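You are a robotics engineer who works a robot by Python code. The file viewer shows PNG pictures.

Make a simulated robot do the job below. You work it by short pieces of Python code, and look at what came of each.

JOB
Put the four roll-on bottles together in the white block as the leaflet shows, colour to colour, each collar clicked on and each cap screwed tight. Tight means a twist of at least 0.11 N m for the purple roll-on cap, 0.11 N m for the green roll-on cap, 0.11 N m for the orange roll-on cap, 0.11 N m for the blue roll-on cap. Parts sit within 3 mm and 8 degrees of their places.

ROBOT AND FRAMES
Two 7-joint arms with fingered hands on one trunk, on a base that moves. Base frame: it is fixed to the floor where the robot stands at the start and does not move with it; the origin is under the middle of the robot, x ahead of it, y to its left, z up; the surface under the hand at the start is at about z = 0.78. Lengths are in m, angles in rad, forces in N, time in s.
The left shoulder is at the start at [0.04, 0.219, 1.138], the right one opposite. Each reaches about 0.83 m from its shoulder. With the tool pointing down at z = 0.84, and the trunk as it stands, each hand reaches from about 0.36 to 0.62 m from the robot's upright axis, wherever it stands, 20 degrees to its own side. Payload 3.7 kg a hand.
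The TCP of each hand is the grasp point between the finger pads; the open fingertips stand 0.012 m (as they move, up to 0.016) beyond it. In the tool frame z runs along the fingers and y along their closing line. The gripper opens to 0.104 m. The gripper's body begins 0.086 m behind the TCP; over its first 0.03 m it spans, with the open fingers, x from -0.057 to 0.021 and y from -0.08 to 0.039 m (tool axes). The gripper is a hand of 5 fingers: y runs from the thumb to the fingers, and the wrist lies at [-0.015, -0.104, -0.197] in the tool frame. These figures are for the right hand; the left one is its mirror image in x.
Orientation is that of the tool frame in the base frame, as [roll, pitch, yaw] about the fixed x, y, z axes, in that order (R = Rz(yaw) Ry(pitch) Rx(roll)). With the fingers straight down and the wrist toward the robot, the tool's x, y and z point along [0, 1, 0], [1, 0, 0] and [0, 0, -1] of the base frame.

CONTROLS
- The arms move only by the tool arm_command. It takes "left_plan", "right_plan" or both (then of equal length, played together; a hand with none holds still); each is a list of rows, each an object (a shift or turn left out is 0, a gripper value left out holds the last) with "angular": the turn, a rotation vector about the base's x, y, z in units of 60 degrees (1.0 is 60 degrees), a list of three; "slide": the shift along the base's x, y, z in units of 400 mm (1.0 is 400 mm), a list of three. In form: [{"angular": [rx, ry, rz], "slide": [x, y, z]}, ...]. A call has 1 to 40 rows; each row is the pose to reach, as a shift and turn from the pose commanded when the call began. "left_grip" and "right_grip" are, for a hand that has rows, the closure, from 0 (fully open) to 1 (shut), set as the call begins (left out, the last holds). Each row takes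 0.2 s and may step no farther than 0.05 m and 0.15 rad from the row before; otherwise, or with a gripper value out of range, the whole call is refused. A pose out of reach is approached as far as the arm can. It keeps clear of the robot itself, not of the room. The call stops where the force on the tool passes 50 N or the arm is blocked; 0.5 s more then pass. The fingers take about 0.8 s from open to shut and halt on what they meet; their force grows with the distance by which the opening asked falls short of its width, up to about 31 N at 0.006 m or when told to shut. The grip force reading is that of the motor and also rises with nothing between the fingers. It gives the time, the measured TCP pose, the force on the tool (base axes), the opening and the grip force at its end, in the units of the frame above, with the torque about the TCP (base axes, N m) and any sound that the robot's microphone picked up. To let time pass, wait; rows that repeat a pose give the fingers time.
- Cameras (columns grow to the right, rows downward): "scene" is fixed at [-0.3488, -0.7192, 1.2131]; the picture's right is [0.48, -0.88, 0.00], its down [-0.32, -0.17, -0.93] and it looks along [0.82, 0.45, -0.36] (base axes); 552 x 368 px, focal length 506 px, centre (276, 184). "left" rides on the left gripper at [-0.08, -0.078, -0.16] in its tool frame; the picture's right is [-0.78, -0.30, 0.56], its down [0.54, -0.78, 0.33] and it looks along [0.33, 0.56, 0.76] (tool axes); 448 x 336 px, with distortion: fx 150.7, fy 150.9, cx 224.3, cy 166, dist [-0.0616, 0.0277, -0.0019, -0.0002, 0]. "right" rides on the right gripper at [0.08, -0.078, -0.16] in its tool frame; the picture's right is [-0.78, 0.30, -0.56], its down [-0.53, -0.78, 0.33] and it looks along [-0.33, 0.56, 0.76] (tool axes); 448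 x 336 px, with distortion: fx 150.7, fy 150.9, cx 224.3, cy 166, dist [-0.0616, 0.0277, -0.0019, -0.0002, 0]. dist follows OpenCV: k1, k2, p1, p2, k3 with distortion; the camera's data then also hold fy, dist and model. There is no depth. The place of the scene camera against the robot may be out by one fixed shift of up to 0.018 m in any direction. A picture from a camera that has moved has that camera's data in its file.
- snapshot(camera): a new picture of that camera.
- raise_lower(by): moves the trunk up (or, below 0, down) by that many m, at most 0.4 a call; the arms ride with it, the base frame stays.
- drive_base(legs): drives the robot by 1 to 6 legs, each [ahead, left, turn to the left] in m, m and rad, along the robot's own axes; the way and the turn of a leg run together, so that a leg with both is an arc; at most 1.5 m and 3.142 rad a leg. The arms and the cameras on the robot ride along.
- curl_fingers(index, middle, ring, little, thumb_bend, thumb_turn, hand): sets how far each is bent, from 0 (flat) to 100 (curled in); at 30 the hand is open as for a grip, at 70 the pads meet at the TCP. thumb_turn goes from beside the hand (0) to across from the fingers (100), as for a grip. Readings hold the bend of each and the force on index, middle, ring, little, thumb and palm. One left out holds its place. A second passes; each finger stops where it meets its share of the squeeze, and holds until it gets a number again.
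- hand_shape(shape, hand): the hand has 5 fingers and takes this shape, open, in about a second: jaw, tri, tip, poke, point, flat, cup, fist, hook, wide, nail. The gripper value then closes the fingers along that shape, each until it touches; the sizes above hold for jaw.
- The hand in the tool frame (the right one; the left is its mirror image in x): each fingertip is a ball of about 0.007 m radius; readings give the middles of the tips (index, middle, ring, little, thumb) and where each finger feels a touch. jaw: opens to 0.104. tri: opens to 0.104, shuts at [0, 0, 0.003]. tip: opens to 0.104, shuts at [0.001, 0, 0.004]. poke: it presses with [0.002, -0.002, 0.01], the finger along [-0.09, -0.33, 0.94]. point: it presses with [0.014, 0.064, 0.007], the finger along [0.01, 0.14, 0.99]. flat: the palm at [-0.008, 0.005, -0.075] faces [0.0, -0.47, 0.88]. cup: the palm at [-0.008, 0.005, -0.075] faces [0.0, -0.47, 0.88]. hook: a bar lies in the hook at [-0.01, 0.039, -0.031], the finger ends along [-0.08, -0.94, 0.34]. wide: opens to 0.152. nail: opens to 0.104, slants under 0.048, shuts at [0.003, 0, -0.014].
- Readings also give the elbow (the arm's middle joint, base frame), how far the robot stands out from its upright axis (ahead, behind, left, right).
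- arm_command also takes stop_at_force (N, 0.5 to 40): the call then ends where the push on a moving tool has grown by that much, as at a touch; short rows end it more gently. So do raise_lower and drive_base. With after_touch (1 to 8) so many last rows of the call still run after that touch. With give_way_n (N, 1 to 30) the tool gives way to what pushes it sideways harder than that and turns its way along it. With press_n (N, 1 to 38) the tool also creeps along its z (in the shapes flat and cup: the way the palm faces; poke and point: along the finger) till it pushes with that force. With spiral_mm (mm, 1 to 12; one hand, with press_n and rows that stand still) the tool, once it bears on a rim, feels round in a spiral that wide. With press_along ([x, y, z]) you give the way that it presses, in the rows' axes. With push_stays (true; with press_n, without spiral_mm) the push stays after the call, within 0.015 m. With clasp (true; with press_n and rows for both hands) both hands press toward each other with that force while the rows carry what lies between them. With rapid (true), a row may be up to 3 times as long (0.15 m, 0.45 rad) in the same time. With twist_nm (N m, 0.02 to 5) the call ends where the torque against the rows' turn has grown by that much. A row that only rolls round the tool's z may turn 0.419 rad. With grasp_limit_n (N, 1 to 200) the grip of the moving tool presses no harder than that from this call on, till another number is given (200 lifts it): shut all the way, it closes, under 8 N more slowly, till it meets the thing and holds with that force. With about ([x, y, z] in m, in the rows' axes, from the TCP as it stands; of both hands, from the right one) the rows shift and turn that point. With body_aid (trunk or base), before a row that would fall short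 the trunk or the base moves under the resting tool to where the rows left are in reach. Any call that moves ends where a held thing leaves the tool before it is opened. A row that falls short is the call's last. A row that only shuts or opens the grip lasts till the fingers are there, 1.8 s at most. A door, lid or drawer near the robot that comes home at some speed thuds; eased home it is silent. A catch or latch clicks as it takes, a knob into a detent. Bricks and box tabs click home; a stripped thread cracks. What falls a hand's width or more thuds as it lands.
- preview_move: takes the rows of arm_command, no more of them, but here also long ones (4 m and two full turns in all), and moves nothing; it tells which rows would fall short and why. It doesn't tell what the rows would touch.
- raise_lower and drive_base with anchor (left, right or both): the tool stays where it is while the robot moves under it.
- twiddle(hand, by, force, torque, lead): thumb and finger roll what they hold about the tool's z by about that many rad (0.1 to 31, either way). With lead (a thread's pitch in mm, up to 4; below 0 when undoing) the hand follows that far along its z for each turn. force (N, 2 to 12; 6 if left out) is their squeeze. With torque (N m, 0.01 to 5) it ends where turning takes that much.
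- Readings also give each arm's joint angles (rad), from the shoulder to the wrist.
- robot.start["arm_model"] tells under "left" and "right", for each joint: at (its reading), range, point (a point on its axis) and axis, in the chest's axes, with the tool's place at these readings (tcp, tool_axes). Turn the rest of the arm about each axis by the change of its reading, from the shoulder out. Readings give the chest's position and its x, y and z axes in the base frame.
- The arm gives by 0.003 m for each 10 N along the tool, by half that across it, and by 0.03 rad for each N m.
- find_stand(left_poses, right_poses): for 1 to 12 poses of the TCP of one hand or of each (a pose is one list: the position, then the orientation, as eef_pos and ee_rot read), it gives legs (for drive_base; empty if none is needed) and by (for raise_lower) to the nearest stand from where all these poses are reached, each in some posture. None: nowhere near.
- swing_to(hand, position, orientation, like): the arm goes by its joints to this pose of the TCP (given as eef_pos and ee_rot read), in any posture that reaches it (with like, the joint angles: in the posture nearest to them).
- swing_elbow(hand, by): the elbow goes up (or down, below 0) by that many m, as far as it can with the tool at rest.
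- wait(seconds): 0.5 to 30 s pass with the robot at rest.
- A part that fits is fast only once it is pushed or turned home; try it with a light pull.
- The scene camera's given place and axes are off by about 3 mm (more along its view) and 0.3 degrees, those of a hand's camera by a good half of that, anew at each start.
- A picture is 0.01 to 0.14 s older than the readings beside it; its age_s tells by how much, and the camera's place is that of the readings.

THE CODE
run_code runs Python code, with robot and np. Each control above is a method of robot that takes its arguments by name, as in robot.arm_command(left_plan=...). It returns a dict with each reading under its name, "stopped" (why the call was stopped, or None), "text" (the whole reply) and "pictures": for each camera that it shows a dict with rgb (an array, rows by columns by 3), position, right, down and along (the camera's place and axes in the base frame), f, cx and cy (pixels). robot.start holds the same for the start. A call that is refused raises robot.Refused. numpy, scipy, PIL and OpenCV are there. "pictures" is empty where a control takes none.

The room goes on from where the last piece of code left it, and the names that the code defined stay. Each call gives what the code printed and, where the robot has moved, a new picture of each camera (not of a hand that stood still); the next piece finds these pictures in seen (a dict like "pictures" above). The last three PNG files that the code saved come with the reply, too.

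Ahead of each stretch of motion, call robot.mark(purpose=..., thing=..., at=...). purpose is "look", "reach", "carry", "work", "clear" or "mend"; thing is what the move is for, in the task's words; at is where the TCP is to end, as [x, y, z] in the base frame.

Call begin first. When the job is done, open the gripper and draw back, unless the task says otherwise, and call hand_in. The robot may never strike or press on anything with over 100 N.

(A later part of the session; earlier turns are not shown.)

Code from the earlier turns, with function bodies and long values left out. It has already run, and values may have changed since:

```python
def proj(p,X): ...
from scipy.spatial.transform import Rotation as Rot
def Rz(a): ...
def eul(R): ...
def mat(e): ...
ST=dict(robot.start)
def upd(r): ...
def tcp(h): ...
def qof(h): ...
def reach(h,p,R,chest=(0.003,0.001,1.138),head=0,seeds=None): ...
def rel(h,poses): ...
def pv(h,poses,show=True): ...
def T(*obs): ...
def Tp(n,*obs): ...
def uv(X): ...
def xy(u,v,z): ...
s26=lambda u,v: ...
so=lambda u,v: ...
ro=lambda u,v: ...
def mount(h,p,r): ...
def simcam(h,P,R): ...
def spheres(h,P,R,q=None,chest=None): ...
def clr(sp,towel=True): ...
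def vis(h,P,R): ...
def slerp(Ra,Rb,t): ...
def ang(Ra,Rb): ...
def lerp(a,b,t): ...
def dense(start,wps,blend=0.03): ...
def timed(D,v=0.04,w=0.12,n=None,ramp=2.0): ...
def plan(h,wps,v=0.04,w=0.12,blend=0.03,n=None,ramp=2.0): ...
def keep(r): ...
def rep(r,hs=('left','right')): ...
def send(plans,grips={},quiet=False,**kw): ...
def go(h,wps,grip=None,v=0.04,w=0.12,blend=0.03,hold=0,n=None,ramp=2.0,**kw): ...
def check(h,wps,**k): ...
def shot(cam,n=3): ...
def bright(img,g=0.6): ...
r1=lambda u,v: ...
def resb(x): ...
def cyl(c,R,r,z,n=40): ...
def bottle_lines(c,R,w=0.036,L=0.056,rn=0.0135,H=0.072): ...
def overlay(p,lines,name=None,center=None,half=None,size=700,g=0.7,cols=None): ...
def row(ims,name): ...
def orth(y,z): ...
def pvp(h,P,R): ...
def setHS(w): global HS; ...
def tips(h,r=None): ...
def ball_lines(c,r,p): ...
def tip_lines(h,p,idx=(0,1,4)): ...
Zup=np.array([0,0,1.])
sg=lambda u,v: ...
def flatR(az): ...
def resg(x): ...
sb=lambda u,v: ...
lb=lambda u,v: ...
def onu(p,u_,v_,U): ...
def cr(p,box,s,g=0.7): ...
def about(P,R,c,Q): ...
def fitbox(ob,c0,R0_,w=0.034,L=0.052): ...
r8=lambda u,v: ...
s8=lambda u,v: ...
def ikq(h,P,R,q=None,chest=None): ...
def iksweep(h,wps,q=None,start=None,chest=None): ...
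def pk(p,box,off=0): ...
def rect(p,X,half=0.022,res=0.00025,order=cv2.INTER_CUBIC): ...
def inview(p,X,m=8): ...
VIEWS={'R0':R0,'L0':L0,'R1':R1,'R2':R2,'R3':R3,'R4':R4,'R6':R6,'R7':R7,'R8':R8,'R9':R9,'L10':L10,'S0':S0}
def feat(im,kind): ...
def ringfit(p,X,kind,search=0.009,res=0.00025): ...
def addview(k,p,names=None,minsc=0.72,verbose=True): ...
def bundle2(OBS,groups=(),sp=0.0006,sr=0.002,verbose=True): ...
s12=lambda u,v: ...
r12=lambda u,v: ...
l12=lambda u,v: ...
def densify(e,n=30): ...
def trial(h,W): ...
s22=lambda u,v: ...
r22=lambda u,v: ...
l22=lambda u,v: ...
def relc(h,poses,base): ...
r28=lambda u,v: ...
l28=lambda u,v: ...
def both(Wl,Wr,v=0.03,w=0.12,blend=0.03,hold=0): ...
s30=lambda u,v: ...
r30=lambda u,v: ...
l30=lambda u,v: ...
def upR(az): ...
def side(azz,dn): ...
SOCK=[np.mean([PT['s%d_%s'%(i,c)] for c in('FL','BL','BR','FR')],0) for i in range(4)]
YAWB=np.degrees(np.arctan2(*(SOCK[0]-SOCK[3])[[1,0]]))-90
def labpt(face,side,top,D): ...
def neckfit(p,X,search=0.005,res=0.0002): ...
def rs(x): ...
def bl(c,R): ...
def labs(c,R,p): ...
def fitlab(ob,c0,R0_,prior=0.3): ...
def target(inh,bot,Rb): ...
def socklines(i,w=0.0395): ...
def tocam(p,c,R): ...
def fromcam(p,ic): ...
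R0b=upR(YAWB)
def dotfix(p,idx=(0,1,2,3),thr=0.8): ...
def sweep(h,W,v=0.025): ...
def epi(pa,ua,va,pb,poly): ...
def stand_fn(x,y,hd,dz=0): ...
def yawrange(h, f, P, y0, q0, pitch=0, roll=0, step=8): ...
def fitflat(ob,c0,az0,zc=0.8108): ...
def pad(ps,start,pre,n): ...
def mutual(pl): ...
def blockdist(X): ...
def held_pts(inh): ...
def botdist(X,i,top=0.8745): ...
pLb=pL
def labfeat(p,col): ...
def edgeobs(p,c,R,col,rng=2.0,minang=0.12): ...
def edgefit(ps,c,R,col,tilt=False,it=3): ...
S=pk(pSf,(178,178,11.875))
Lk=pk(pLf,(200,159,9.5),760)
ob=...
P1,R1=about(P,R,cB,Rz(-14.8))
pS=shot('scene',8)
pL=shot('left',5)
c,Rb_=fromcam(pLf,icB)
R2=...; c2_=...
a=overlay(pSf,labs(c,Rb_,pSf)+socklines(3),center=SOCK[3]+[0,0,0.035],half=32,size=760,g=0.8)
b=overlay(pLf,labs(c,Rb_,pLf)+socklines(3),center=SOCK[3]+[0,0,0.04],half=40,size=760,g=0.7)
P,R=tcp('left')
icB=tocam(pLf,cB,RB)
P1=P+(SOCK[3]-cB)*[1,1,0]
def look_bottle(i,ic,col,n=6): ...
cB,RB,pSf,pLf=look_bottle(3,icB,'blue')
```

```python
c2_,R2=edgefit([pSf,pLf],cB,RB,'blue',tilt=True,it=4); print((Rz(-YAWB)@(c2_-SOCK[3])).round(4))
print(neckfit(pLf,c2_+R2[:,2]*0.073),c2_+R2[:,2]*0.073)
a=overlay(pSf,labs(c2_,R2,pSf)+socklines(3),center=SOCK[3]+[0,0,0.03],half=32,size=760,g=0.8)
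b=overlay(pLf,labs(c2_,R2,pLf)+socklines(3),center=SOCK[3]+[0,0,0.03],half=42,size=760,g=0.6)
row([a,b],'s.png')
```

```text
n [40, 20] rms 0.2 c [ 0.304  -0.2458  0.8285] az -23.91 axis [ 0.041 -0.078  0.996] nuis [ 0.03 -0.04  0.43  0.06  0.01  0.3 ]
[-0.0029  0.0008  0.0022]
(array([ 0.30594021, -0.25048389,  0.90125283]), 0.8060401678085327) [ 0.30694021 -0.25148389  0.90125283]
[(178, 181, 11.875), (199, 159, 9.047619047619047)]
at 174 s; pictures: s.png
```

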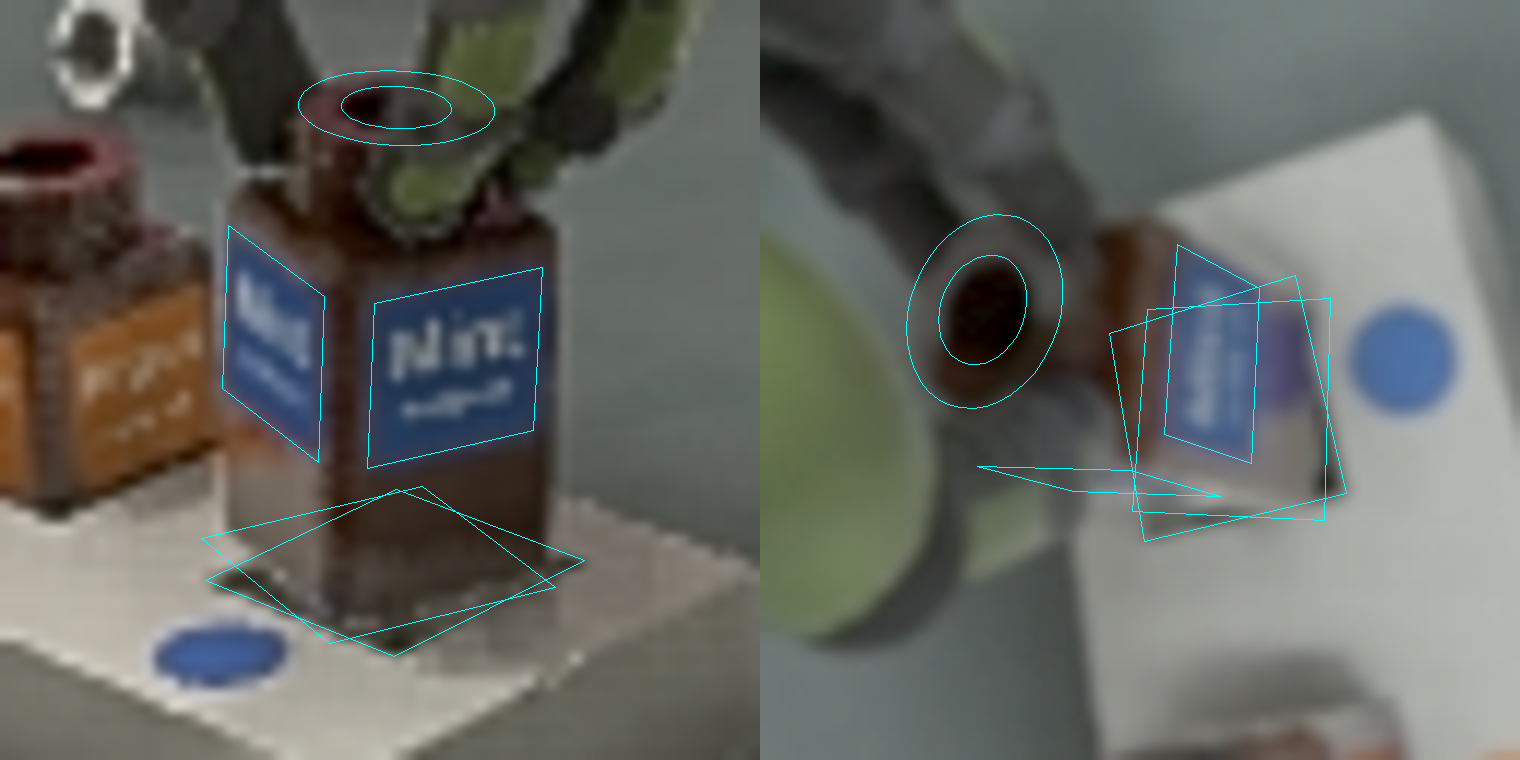

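```python
P,R=tcp('left'); cB=c2_+[0.0002,-0.0004,0]; ax=np.array([0.037,-0.07,1.0]); ax/=np.linalg.norm(ax)
RB=Rot.from_rotvec(np.cross(Zup,ax)).as_matrix()@Rz(-24); icB=tocam(pLf,cB,RB)
P1,R1=about(P,R,cB,R0b@RB.T); P1=P1+(SOCK[3]-cB)*[1,1,0]+[0,0,0.001]
r=go('left',[(P1,R1)],w=0.1,hold=1)
cB,RB,pSf,pLf=look_bottle(3,icB,'blue')
c2_,R2=edgefit([pSf,pLf],cB,RB,'blue',tilt=True,it=4); print((Rz(-YAWB)@(c2_-SOCK[3])).round(4))
```

```text
t 175.8 stopped: None
  left pos [0.3015, -0.2475, 0.8989] rot [3.072, -0.037, 0.298] F [-0.2, -0.4, -0.9] T [0.02, 0.01, 0.01] w 0.0192 gf 13.6 ff [8.7, 13.6, 0.0, 0.1, 10.7, 0.0] q [1.4, -0.14, -1.6, 1.75, 0.92, -1.04, 0.73]
  > left_touch: [[-0.006, 0.0095, 0.003], [0.0077, 0.0136, 0.003], -, -, [-0.0001, -0.0127, 0.0021]]
  > left joints allow a turn about the tool's z of: [1.396, -0.873]
dotfix scene 4 [0.5 0.2 0. ]
dotfix left 2 [-1.  -0.8  0. ]
offset [ 0.0009 -0.0012  0.002 ] -9.6
n [40] rms 0.13 c [ 0.3069 -0.2474  0.8284] az -9.82 axis [-0.001  0.001  1.   ] nuis [ 0.   -0.    0.36]
    [ 0.0003 -0.0003  0.002 ]
n [23] rms 0.34 c [ 0.3065 -0.247   0.8284] az -6.42 axis [-0.001  0.001  1.   ] nuis [0.03 0.01 0.26]
    [-0.0002 -0.      0.002 ]
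n [40, 20] rms 0.27 c [ 0.3065 -0.2477  0.8284] az -9.17 axis [-0.001  0.001  1.   ] nuis [-0.04 -0.09  0.36  0.01 -0.03  0.14]
    [-0.0001 -0.0007  0.002 ]
[(178, 181, 11.875), (200, 159, 9.047619047619047)]
[[-0.01, 0.0122, 0.0031], [0.0107, 0.0164, 0.0041], [0.0251, -0.0045, -0.066], [0.0374, -0.0059, -0.0708], [0.0016, -0.0179, 0.0032]]
n [40, 20] rms 0.27 c [ 0.3054 -0.2484  0.8283] az -9.3 axis [0.02  0.017 1.   ] nuis [ 0.02 -0.03  0.32  0.03  0.01  0.08]
[-0.001  -0.0016  0.0019]
at 176 s; pictures: scene, left, s.png
```

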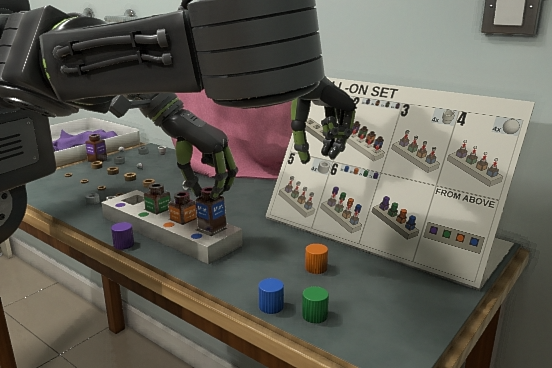

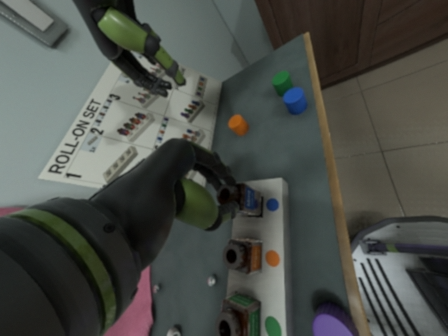

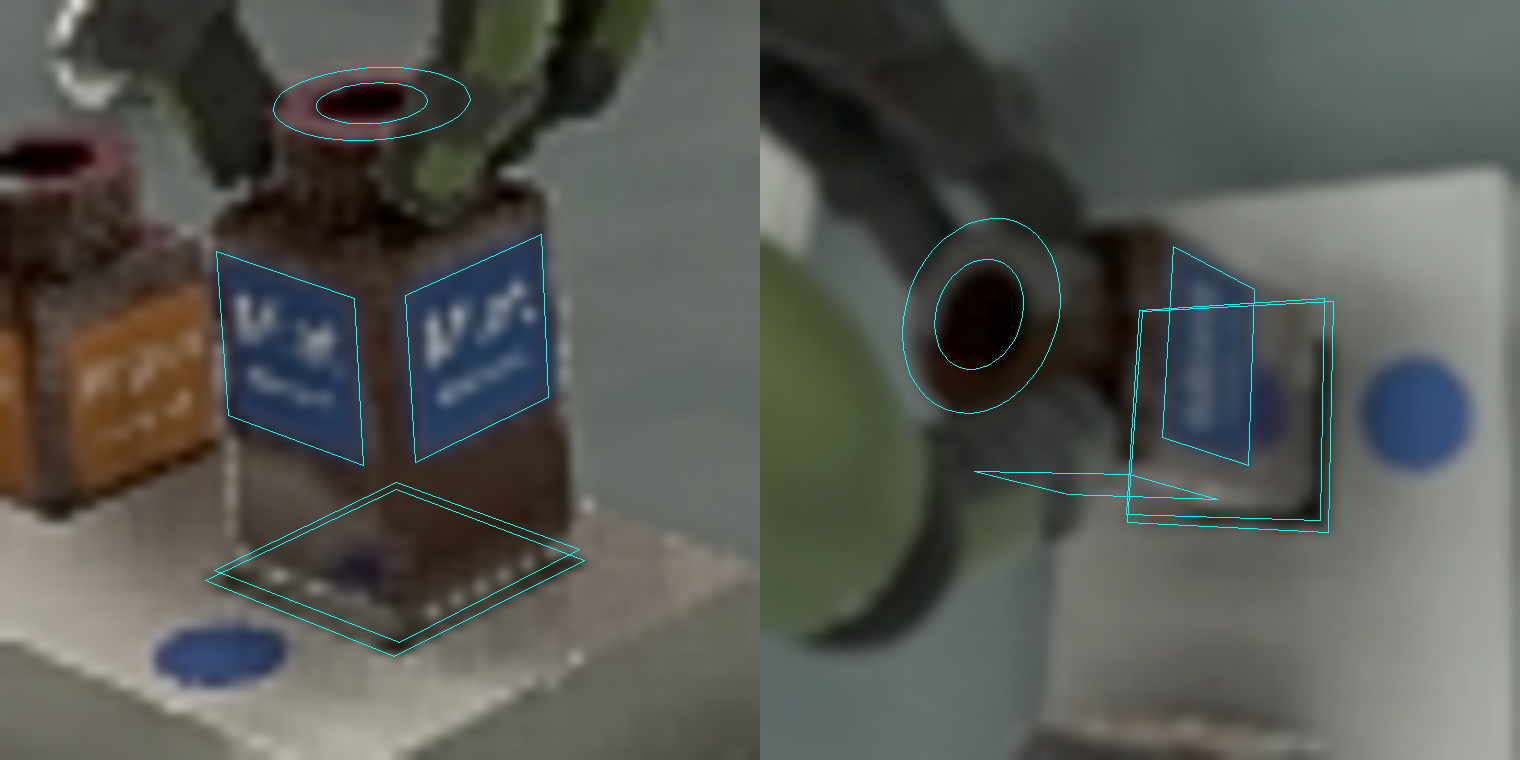

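```python
P,R=tcp('left'); d=Rz(YAWB)@np.array([0.0,0.0006,0]); icB=tocam(pLf,cB,RB)
ps=[(P+d+[0,0,-z],R) for z in (0.001,0.004,0.009,0.014,0.019,0.024,0.028,0.030)]
r=send({'left':ps},stop_at_force=3)
print(tcp('left')[0]-P)
cB,RB,pSf,pLf=look_bottle(3,icB,'blue')
```

```text
t 177.1 stopped: stopped in row 4 (left hand): the force on the tool changed by as much as was asked; the commanded pose now lies on the row's line, as far along as the tool got
  left pos [0.3023, -0.2452, 0.8953] rot [3.074, -0.036, 0.299] F [0.2, 0.0, 0.2] T [0.01, 0.03, 0.01] w 0.0193 gf 13.5 ff [8.9, 13.7, 0.0, 0.0, 10.8, 0.1] q [1.39, -0.14, -1.61, 1.75, 0.91, -1.04, 0.73]
  > left_touch: [[-0.006, 0.0103, 0.0027], [0.007, 0.0129, 0.0028], -, -, [-0.0009, -0.0135, 0.0033]]
  > left joints allow a turn about the tool's z of: [1.396, -0.873]
  > stopped in row 4 (left hand): the force on the tool changed by as much as was asked; the commanded pose now lies on the row's line, as far along as the tool got
[ 0.0008  0.0023 -0.0036]
dotfix scene 4 [0.5 0.2 0. ]
dotfix left 2 [ 0.4 -1.3  0. ]
offset [-0.0001  0.0004 -0.0003] -9.3
n [40] rms 0.17 c [ 0.3056 -0.2474  0.826 ] az -8.98 axis [-0.002 -0.001  1.   ] nuis [0.01 0.   0.32]
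    [-0.001  -0.0006 -0.0003]
n [25] rms 0.3 c [ 0.3061 -0.2458  0.826 ] az -6.87 axis [-0.002 -0.001  1.   ] nuis [0.02 0.   0.12]
    [-0.0007  0.0011 -0.0003]
n [40, 20] rms 0.23 c [ 0.3062 -0.2465  0.826 ] az -8.65 axis [-0.002 -0.001  1.   ] nuis [0.17 0.18 0.33 0.06 0.11 0.06]
    [-0.0005  0.0005 -0.0003]
[(178, 181, 11.875), (199, 158, 9.047619047619047)]
[[-0.01, 0.0122, 0.0031], [0.0095, 0.016, 0.0034], [0.0251, -0.0045, -0.066], [0.0374, -0.0059, -0.0708], [-0.0002, -0.0192, 0.0032]]
at 177 s; pictures: scene, left, s.png
```

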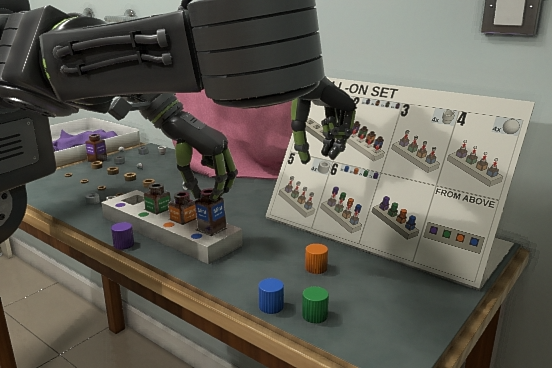

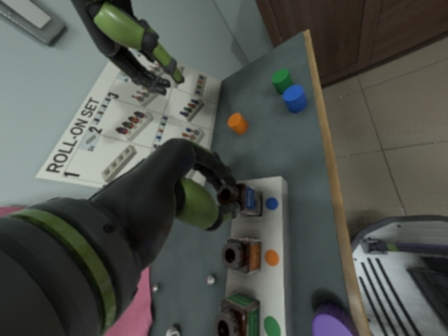

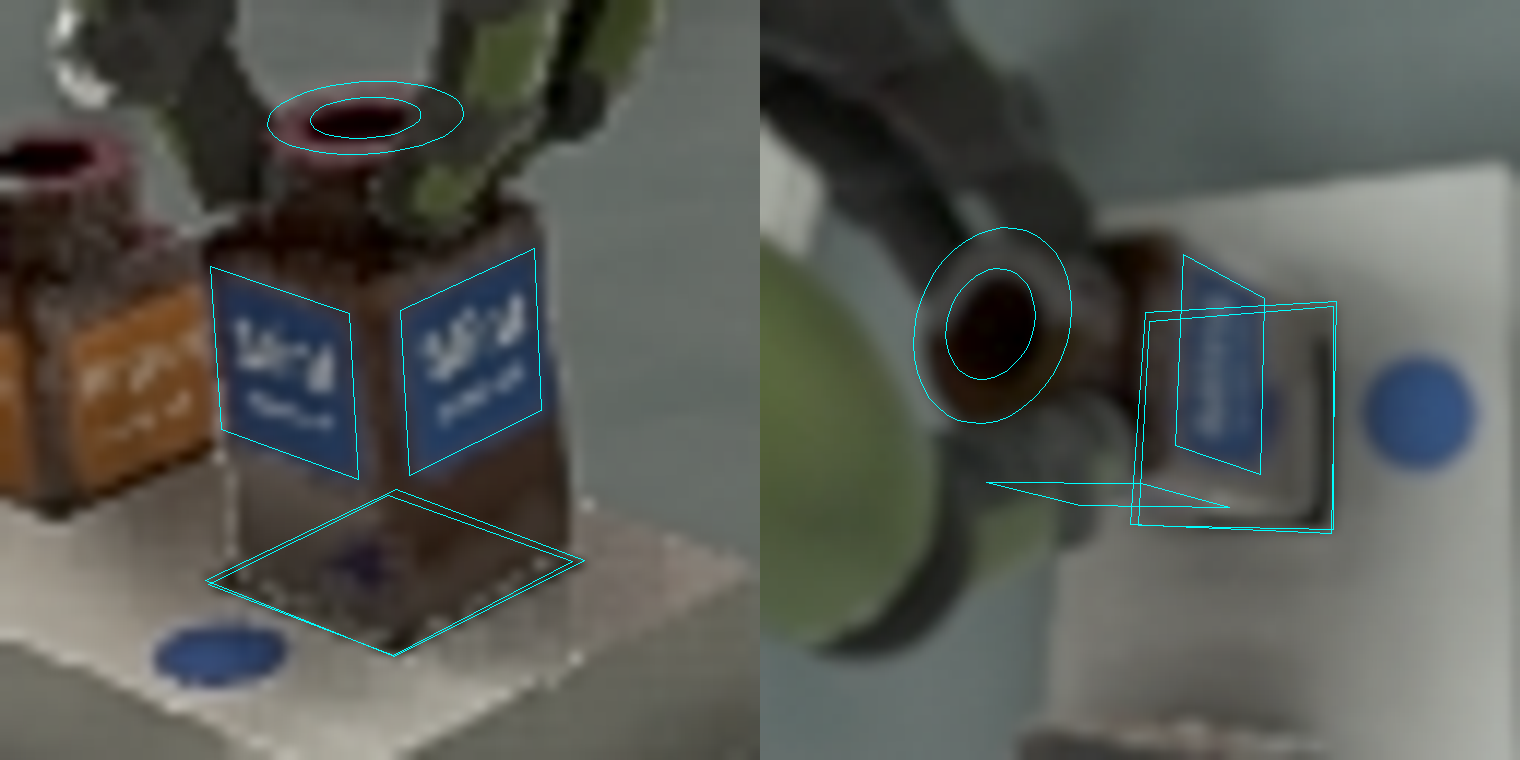

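```python
P,R=tcp('left'); d=Rz(YAWB)@np.array([-0.001,0,0])
robot.mark(purpose='work',thing='blue roll-on bottle',at=(P-[0,0,0.024]).tolist())
r=send({'left':[(P,R)]*3},press_n=4,press_along=[0,0,-1],spiral_mm=3)
print(tcp('left')[0]-P)
pS=shot('scene',6); pL=shot('left',4); pSf=dotfix(pS); pLf=dotfix(pL)
c0=SOCK[3]-[0,0,0.0245]
a=overlay(pSf,labs(c0,R0b,pSf)+socklines(3),center=SOCK[3]+[0,0,0.03],half=32,size=760,g=0.8)
b=overlay(pLf,labs(c0,R0b,pLf)+socklines(3),center=SOCK[3]+[0,0,0.03],half=42,size=760,g=0.6)
row([a,b],'s.png')
```

```text
t 194.1 stopped: None
  left pos [0.3045, -0.2459, 0.894] rot [3.071, -0.037, 0.298] F [0.22, 0.27, 1.74] T [-0.03, 0.01, 0.01] w 0.02 gf 13.8 ff [9.6, 13.7, 0.0, 0.0, 12.0, 0.0] q [1.37, -0.13, -1.59, 1.74, 0.9, -1.05, 0.7]
  > left_touch: [[-0.005, 0.0097, 0.003], [0.0071, 0.0122, 0.0032], -, -, [0.0001, -0.0135, 0.0034]]
  > left joints allow a turn about the tool's z of: [1.396, -0.873]
  > the left tool went since the first touch: [0.0022, -0.0002, -0.0009]
[ 0.0022 -0.0007 -0.0013]
dotfix scene 4 [0.5 0.2 0. ]
dotfix left 2 [-1.5 -0.3  0. ]
[(178, 181, 11.875), (200, 157, 9.047619047619047)]
at 194 s; pictures: scene, s.png
```

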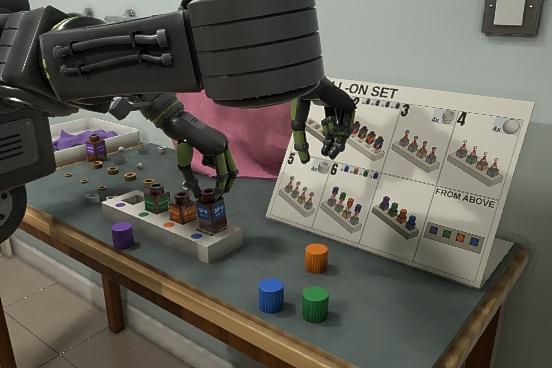

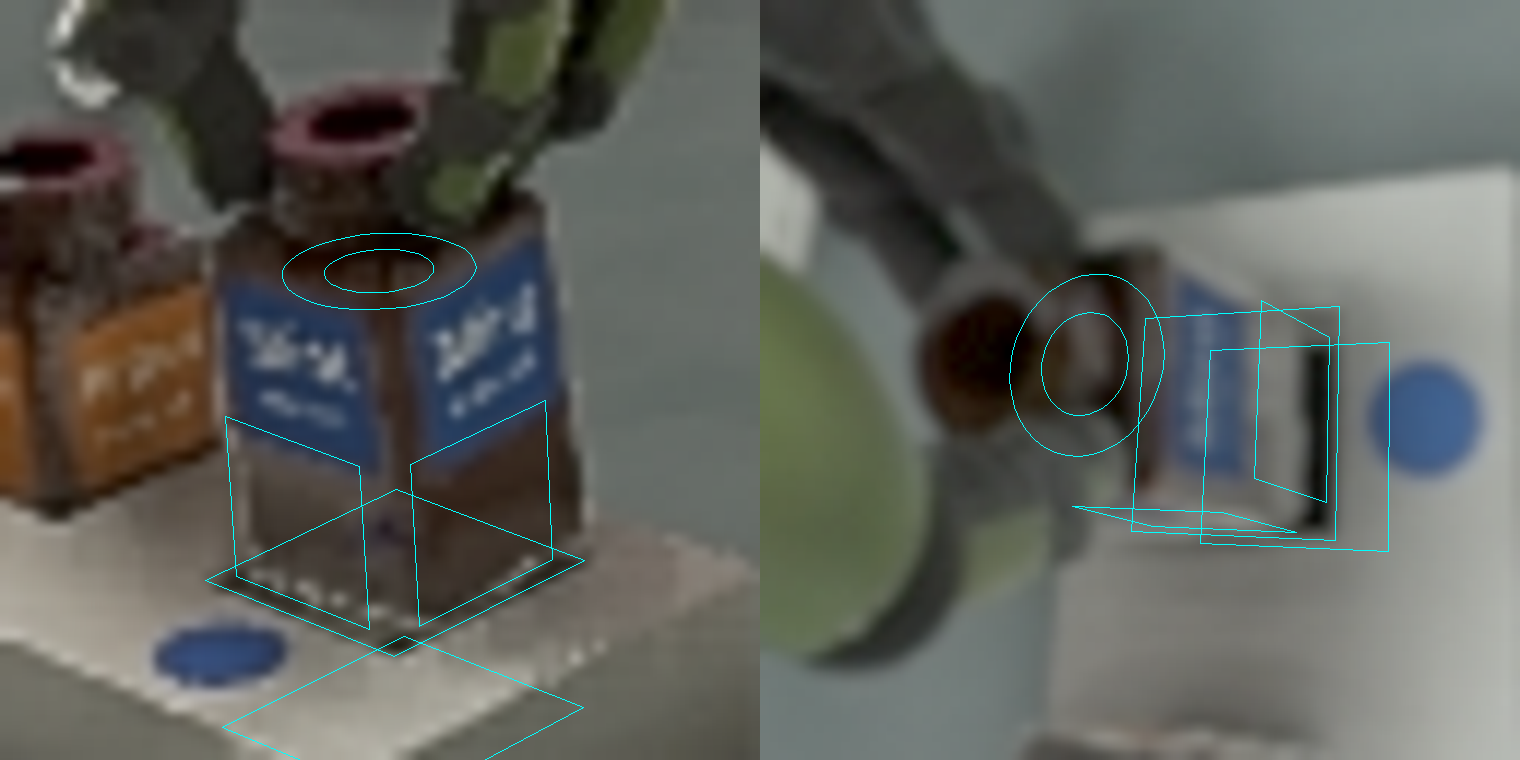

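```python
S=pk(pSf,(178,181,11.875)); Lk=pk(pLf,(200,157,9.0476),760)
ob=[((2,-1,1),S(222,275)),((2,1,1),S(362,318)),((2,1,0),S(380,478)),((2,-1,0),S(238,435)),((3,-1,1),S(407,308)),((3,-1,0),S(425,472)),((3,1,1),S(542,235)),((3,1,0),S(560,395)),('neck',S(362,118)),('neck',Lk(988,352)),((2,1,1),Lk(1175,265)),((2,1,0),Lk(1245,305)),((2,-1,1),Lk(1172,465)),((2,-1,0),Lk(1243,482))]
c,Rb_=fitlab(ob,SOCK[3]+[0,0,0.0],R0b); print((Rz(-YAWB)@(c-SOCK[3])).round(4))
c2_,R2=edgefit([pSf,pLf],c,Rb_,'blue',tilt=True,it=4); print((Rz(-YAWB)@(c2_-SOCK[3])).round(4))
for i,col in ((1,'green'),(2,'orange')):
    X,s=neckfit(pLf,SOCK[i]+[0,0,0.0485]); X2,s2=neckfit(pSf,SOCK[i]+[0,0,0.0485]); print(col,'neck L',(Rz(-YAWB)@(X-SOCK[i])).round(4),round(s,2),'S',(Rz(-YAWB)@(X2-SOCK[i])).round(4),round(s2,2), 'tri',(Rz(-YAWB)@(T((pLf,*proj(pLf,X)[0]),(pSf,*proj(pSf,X2)[0]))-SOCK[i])).round(4))
a=overlay(pSf,labs(c2_,R2,pSf)+socklines(3),center=SOCK[3]+[0,0,0.03],half=32,size=760,g=0.8)
b=overlay(pLf,labs(c2_,R2,pLf)+socklines(3),center=SOCK[3]+[0,0,0.03],half=42,size=760,g=0.6)
row([a,b],'s.png')
L=[];[L.extend(labs(SOCK[i]-[0,0,0.0245],R0b,pSf)[:-1]+socklines(i)) for i in (1,2)]
a=overlay(pSf,L,center=(SOCK[1]+SOCK[2])/2+[0,0,0.02],half=36,size=760,g=0.8)
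L=[];[L.extend(labs(SOCK[i]-[0,0,0.0245],R0b,pLf)[:-1]+socklines(i)) for i in (1,2)]
b=overlay(pLf,L,center=SOCK[2]*0.6+SOCK[1]*0.4+[0,0,0.02],half=55,size=760,g=0.6)
row([a,b],'l.png')
```

```text
res [-0.2  0.2 -0.3 -0.3  0.1 -0.   0.5  0.3  0.2 -0.1  0.6 -0.1 -0.2 -0.
  0.   0.  -0.1  0.  -0.4 -0.5 -0.   0.8  0.2  0.3  0.2  0.1  0.6  0.2]
bottom [ 0.3118 -0.2485  0.825 ] axis [-0.05   0.058  0.997] az -7.8
[ 0.0053 -0.0006 -0.0014]
n [40, 20] rms 0.19 c [ 0.3123 -0.2465  0.8254] az -7.48 axis [-0.055  0.012  0.998] nuis [-0.08  0.06  0.41 -0.07 -0.03 -0.02]
[ 0.0054  0.0015 -0.0009]
green neck L [-0.0004 -0.0013  0.0485] 0.56 S [-0.0011 -0.0016  0.0485] 0.92 tri [-0.0004 -0.001   0.0482]
orange neck L [-0.0008  0.0001  0.0485] 0.98 S [-0.0013 -0.0008  0.0485] 0.93 tri [-0.0005  0.0002  0.048 ]
[(178, 181, 11.875), (200, 157, 9.047619047619047)]
[(133, 167, 10.555555555555555), (186, 223, 6.909090909090909)]
at 194 s; pictures: s.png, l.png
```

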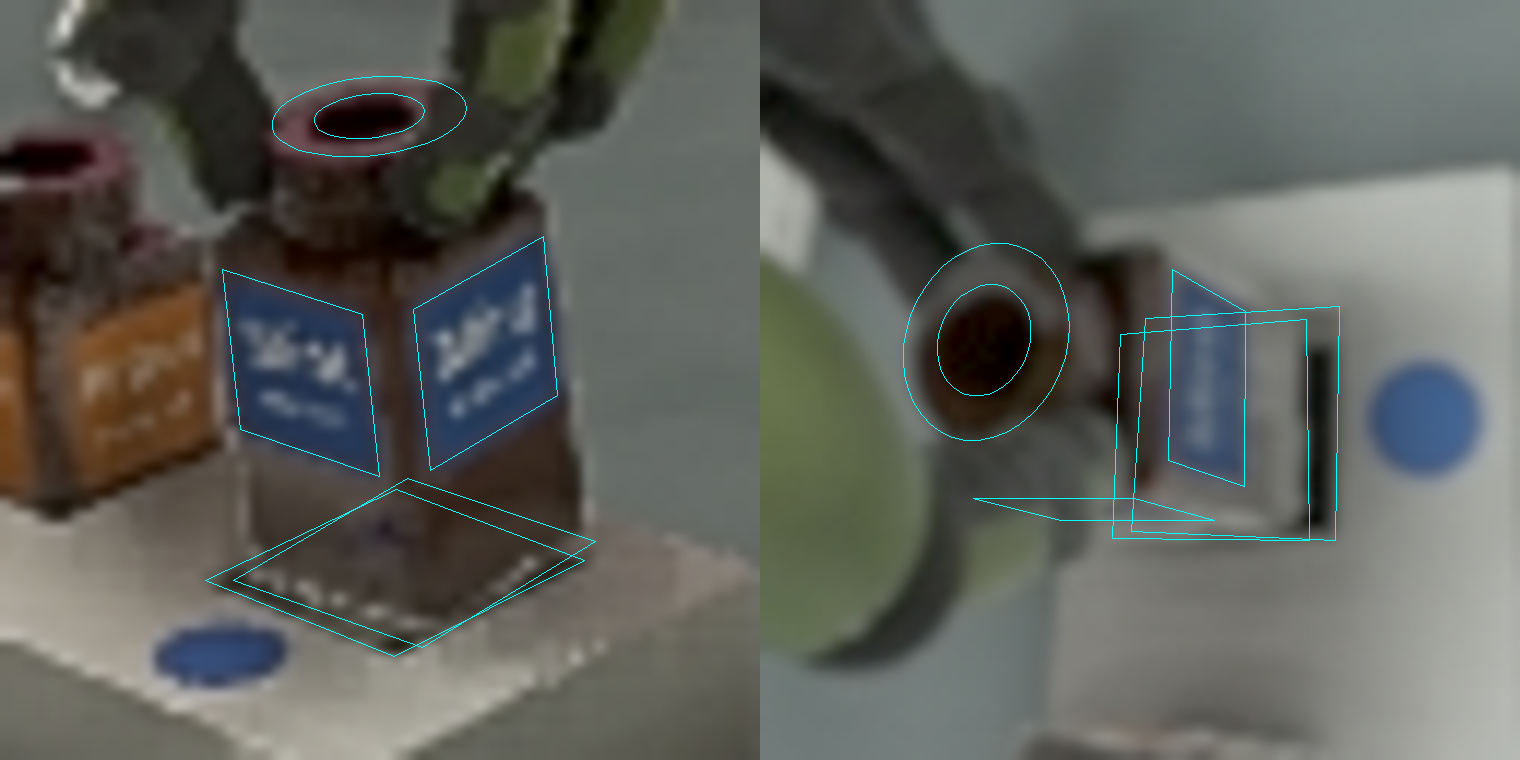

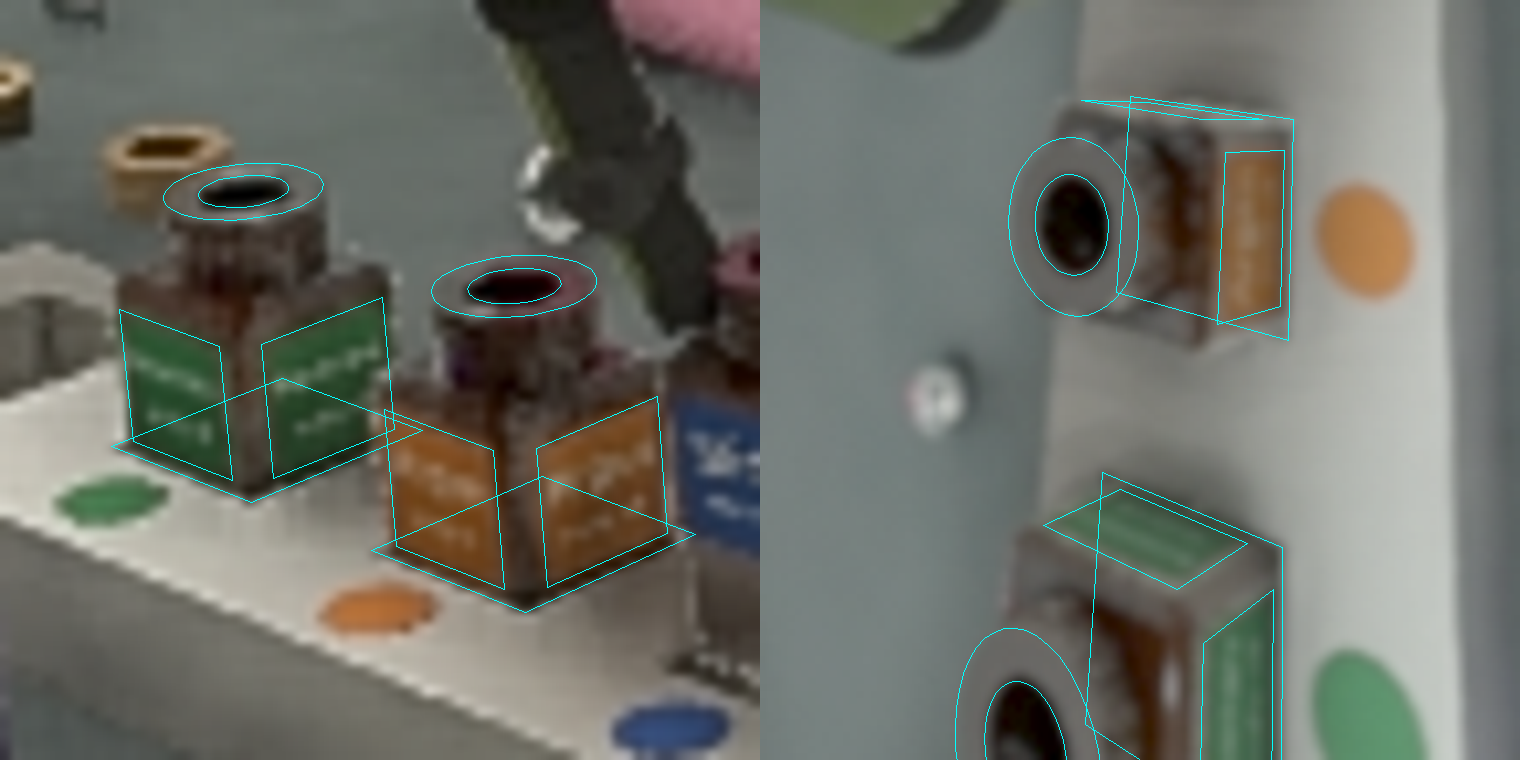

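```python
P,R=tcp('left'); cB=SOCK[3]+Rz(YAWB)@[0.0053,-0.0001,-0.001]; ax=np.array([-0.052,0.045,1.0]); ax/=np.linalg.norm(ax)
RB=Rot.from_rotvec(np.cross(Zup,ax)).as_matrix()@Rz(-7.8); icB=tocam(pLf,cB,RB)
aim=SOCK[3]+Rz(YAWB)@[-0.0009,-0.0003,0.0015]
P1,R1=about(P,R,cB,R0b@RB.T); P1=P1+(aim-cB)
robot.mark(purpose='mend',thing='blue roll-on bottle',at=(P1-[0,0,0.026]).tolist())
r=send({'left':[(P+[0,0,0.0025],R),((P+P1)/2+[0,0,0.002],slerp(R,R1,0.5)),(P1,R1),(P1,R1)]})
cB,RB,pSf,pLf=look_bottle(3,icB,'blue')
c2_,R2=edgefit([pSf,pLf],cB,RB,'blue',tilt=True,it=4); print((Rz(-YAWB)@(c2_-SOCK[3])).round(4))
```

```text
t 195.2 stopped: None
  left pos [0.3018, -0.2479, 0.8991] rot [3.124, 0.007, 0.265] F [-0.4, -0.3, -1.0] T [0.0, 0.01, 0.01] w 0.0197 gf 14.0 ff [9.1, 13.3, 0.0, 0.1, 11.7, 0.1] q [1.38, -0.15, -1.57, 1.68, 1.03, -1.05, 0.62]
  > left_touch: [[-0.0055, 0.0098, 0.0029], [0.0068, 0.0114, 0.0029], -, -, [-0.0002, -0.014, 0.003]]
  > left joints allow a turn about the tool's z of: [1.222, -0.873]
dotfix scene 4 [0.5 0.2 0. ]
dotfix left 2 [-1.4 -0.1  0. ]
offset [-0.0014 -0.0007  0.0017] -9.7
n [40] rms 0.19 c [ 0.3037 -0.2491  0.8281] az -10.33 axis [0.003 0.01  1.   ] nuis [-0.01  0.01  0.45]
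    [-0.0025 -0.0025  0.0017]
n [20] rms 0.29 c [ 0.305  -0.245   0.8281] az -1.33 axis [0.001 0.01  1.   ] nuis [0.01 0.01 0.44]
    [-0.002   0.0017  0.0017]
n [40, 20] rms 0.33 c [ 0.3052 -0.2478  0.8281] az -9.57 axis [0.003 0.01  1.   ] nuis [-0.04  0.34  0.47 -0.02  0.04  0.04]
    [-0.0013 -0.0011  0.0017]
[(178, 181, 11.875), (198, 159, 9.047619047619047)]
[[-0.0097, 0.0124, 0.0033], [0.0097, 0.0153, 0.0032], [0.0251, -0.0045, -0.066], [0.0374, -0.0059, -0.0708], [-0.0002, -0.0192, 0.0032]]
n [40, 20] rms 0.28 c [ 0.3033 -0.2464  0.8268] az -8.49 axis [ 0.049 -0.014  0.999] nuis [-0.03  0.    0.41 -0.01 -0.01 -0.04]
[-0.0034  0.      0.0004]
at 195 s; pictures: scene, left, s.png
```

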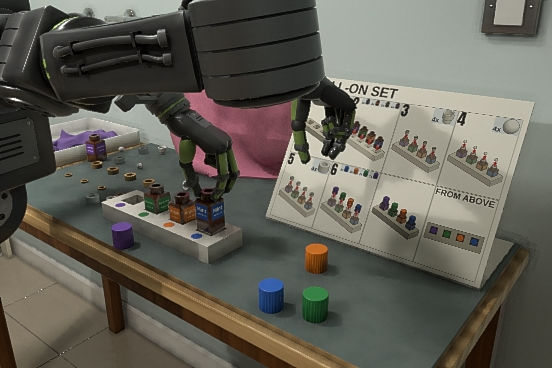

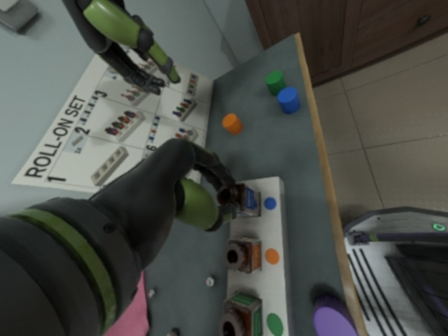

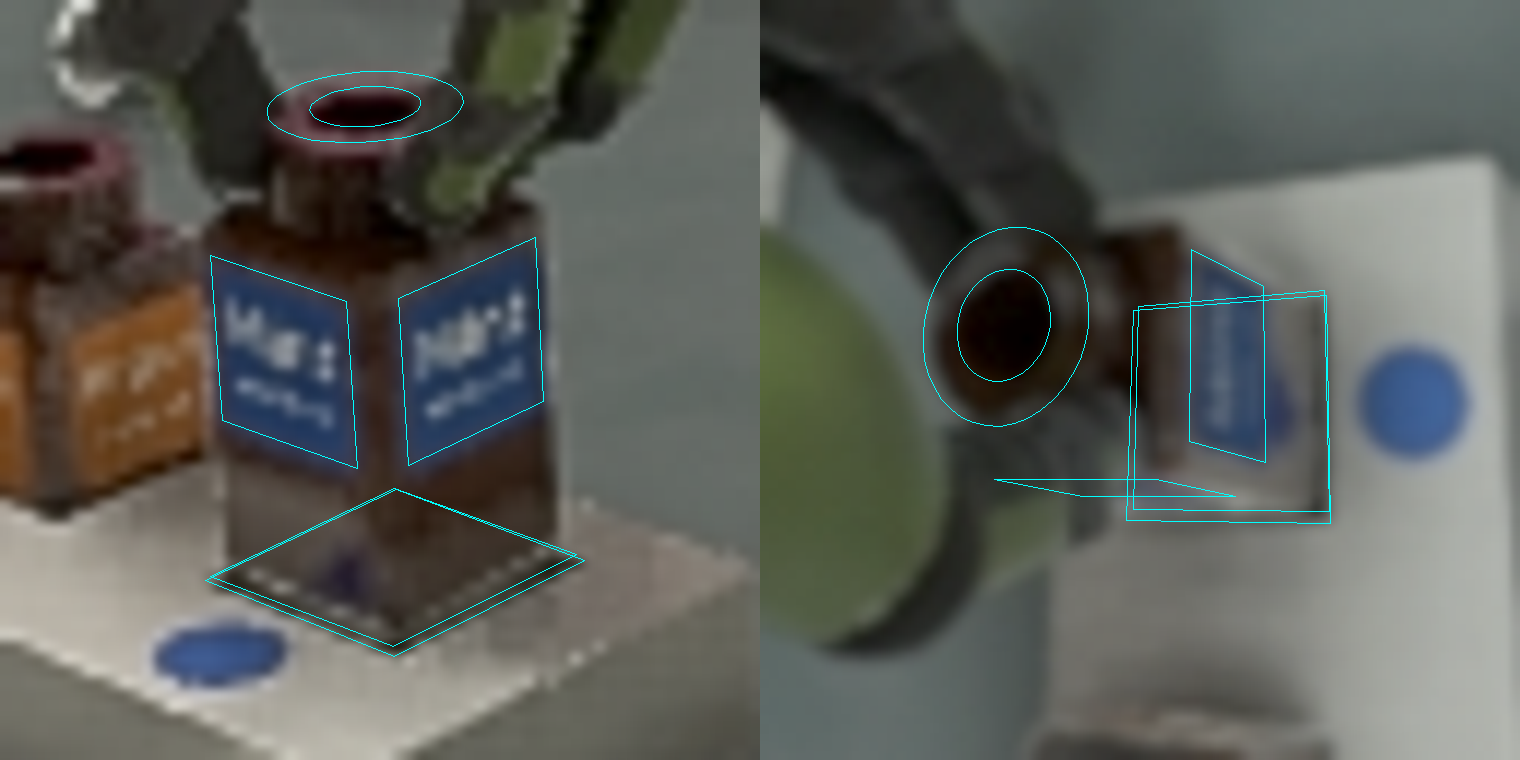

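```python
P,R=tcp('left'); icB=tocam(pLf,cB,RB); d=Rz(YAWB)@np.array([0.0003,0.0,0])
robot.mark(purpose='carry',thing='blue roll-on bottle',at=(P-[0,0,0.026]).tolist())
ps=[(P+d+[0,0,-z],R) for z in (0.002,0.005,0.009,0.014,0.019,0.024,0.027,0.029)]
r=send({'left':ps},stop_at_force=3)
print(tcp('left')[0]-P)
cB,RB,pSf,pLf=look_bottle(3,icB,'blue')
```

```text
t 197.4 stopped: stopped in row 8 (left hand): the force on the tool changed by as much as was asked; the commanded pose now lies on the row's line, as far along as the tool got
  left pos [0.3029, -0.2484, 0.8722] rot [3.124, 0.006, 0.266] F [-0.1, -0.1, 1.4] T [0.0, 0.01, 0.02] w 0.0196 gf 13.8 ff [9.0, 13.1, 0.1, 0.0, 12.2, 0.0] q [1.34, -0.15, -1.61, 1.66, 0.98, -1.01, 0.61]
  > left_touch: [[-0.0045, 0.0103, 0.0031], [0.0068, 0.0112, 0.0026], -, -, [0.0008, -0.0139, 0.0031]]
  > left joints allow a turn about the tool's z of: [1.222, -0.873]
  > stopped in row 8 (left hand): the force on the tool changed by as much as was asked; the commanded pose now lies on the row's line, as far along as the tool got
[ 0.0011 -0.0005 -0.0269]
dotfix scene 4 [0.5 0.2 0. ]
dotfix left 2 [-0.8  0.   0. ]
offset [ 0.     -0.0013 -0.0249] -9.4
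n [40] rms 0.18 c [ 0.3067 -0.2479  0.8015] az -10.92 axis [0.003 0.007 1.   ] nuis [-0.   -0.    0.32]
    [ 0.0002 -0.0008 -0.0249]
n [20] rms 0.17 c [ 0.3071 -0.2481  0.8015] az -10.41 axis [0.003 0.007 1.   ] nuis [0.03 0.01 0.1 ]
    [ 0.0006 -0.001  -0.0249]
n [40, 20] rms 0.19 c [ 0.3069 -0.2481  0.8015] az -10.87 axis [0.003 0.007 1.   ] nuis [-0.16  0.02  0.32 -0.05 -0.05  0.07]
    [ 0.0004 -0.001  -0.0249]
[(178, 181, 11.875), (190, 156, 9.047619047619047)]
[[-0.0076, 0.0125, 0.0036], [0.0097, 0.0153, 0.0032], [0.0251, -0.0045, -0.066], [0.0374, -0.0059, -0.0708], [-0.0002, -0.0192, 0.0032]]
at 197 s; pictures: scene, left, s.png
```

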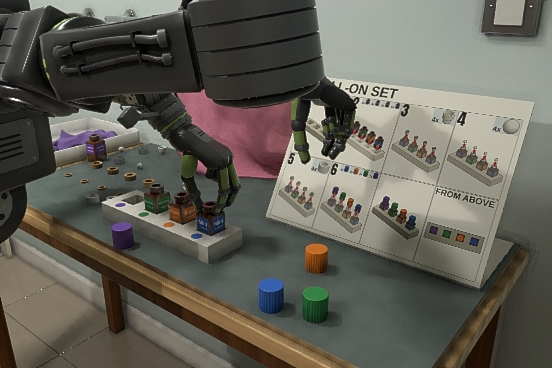

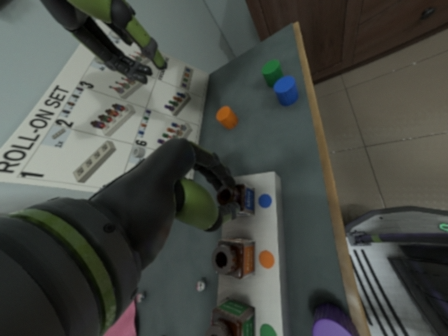

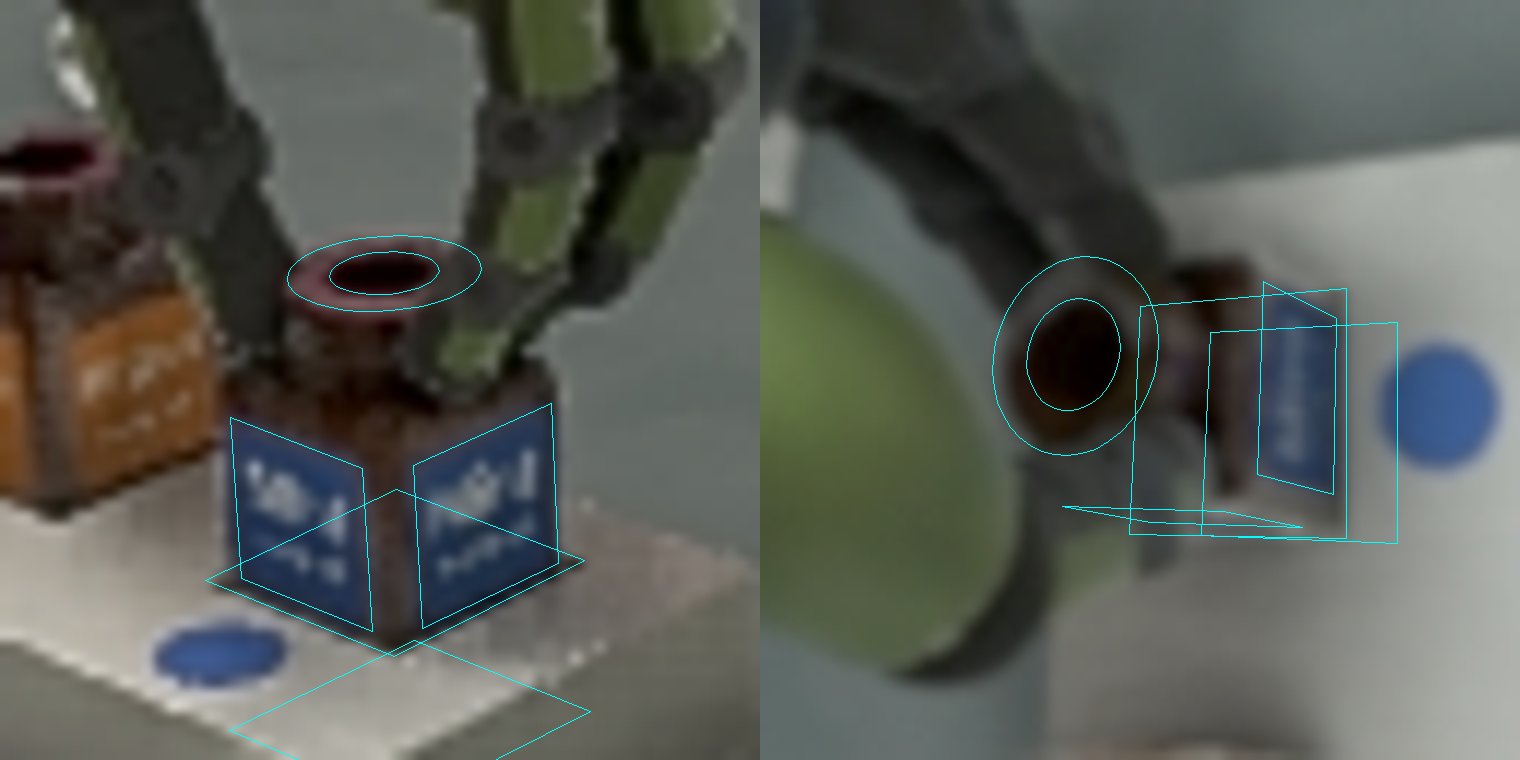

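```python
pS=shot('scene',10); pSf=dotfix(pS)
cP=np.array([0.553,0.299,0.792]); RP=upR(0)
a=overlay(pSf,[],center=cP+[0,0,0.035],half=22,size=760,g=0.8)
b=overlay(pLb,labs(cP,RP,pLb),center=cP+[0,0,0.035],half=40,size=760,g=0.6)
row([a,b],'s.png')
ims=[overlay(VIEWS[k],labs(cP,RP,VIEWS[k]),center=cP+[0,0,0.035],half=36,size=500,g=0.7) for k in VIEWS if k[0]=='L']
print([k for k in VIEWS if k[0]=='L'])
row(ims[:3],'l.png')
```

```text
dotfix scene 4 [0.5 0.2 0. ]
[(74, 126, 17.272727272727273), (138, 286, 9.5)]
['L0', 'L10', 'L12', 'L22', 'L31', 'L34']
[(241, 142, 6.944444444444445), (-5, 101, 6.944444444444445), (97, 152, 6.944444444444445)]
at 197 s; pictures: s.png, l.png
```

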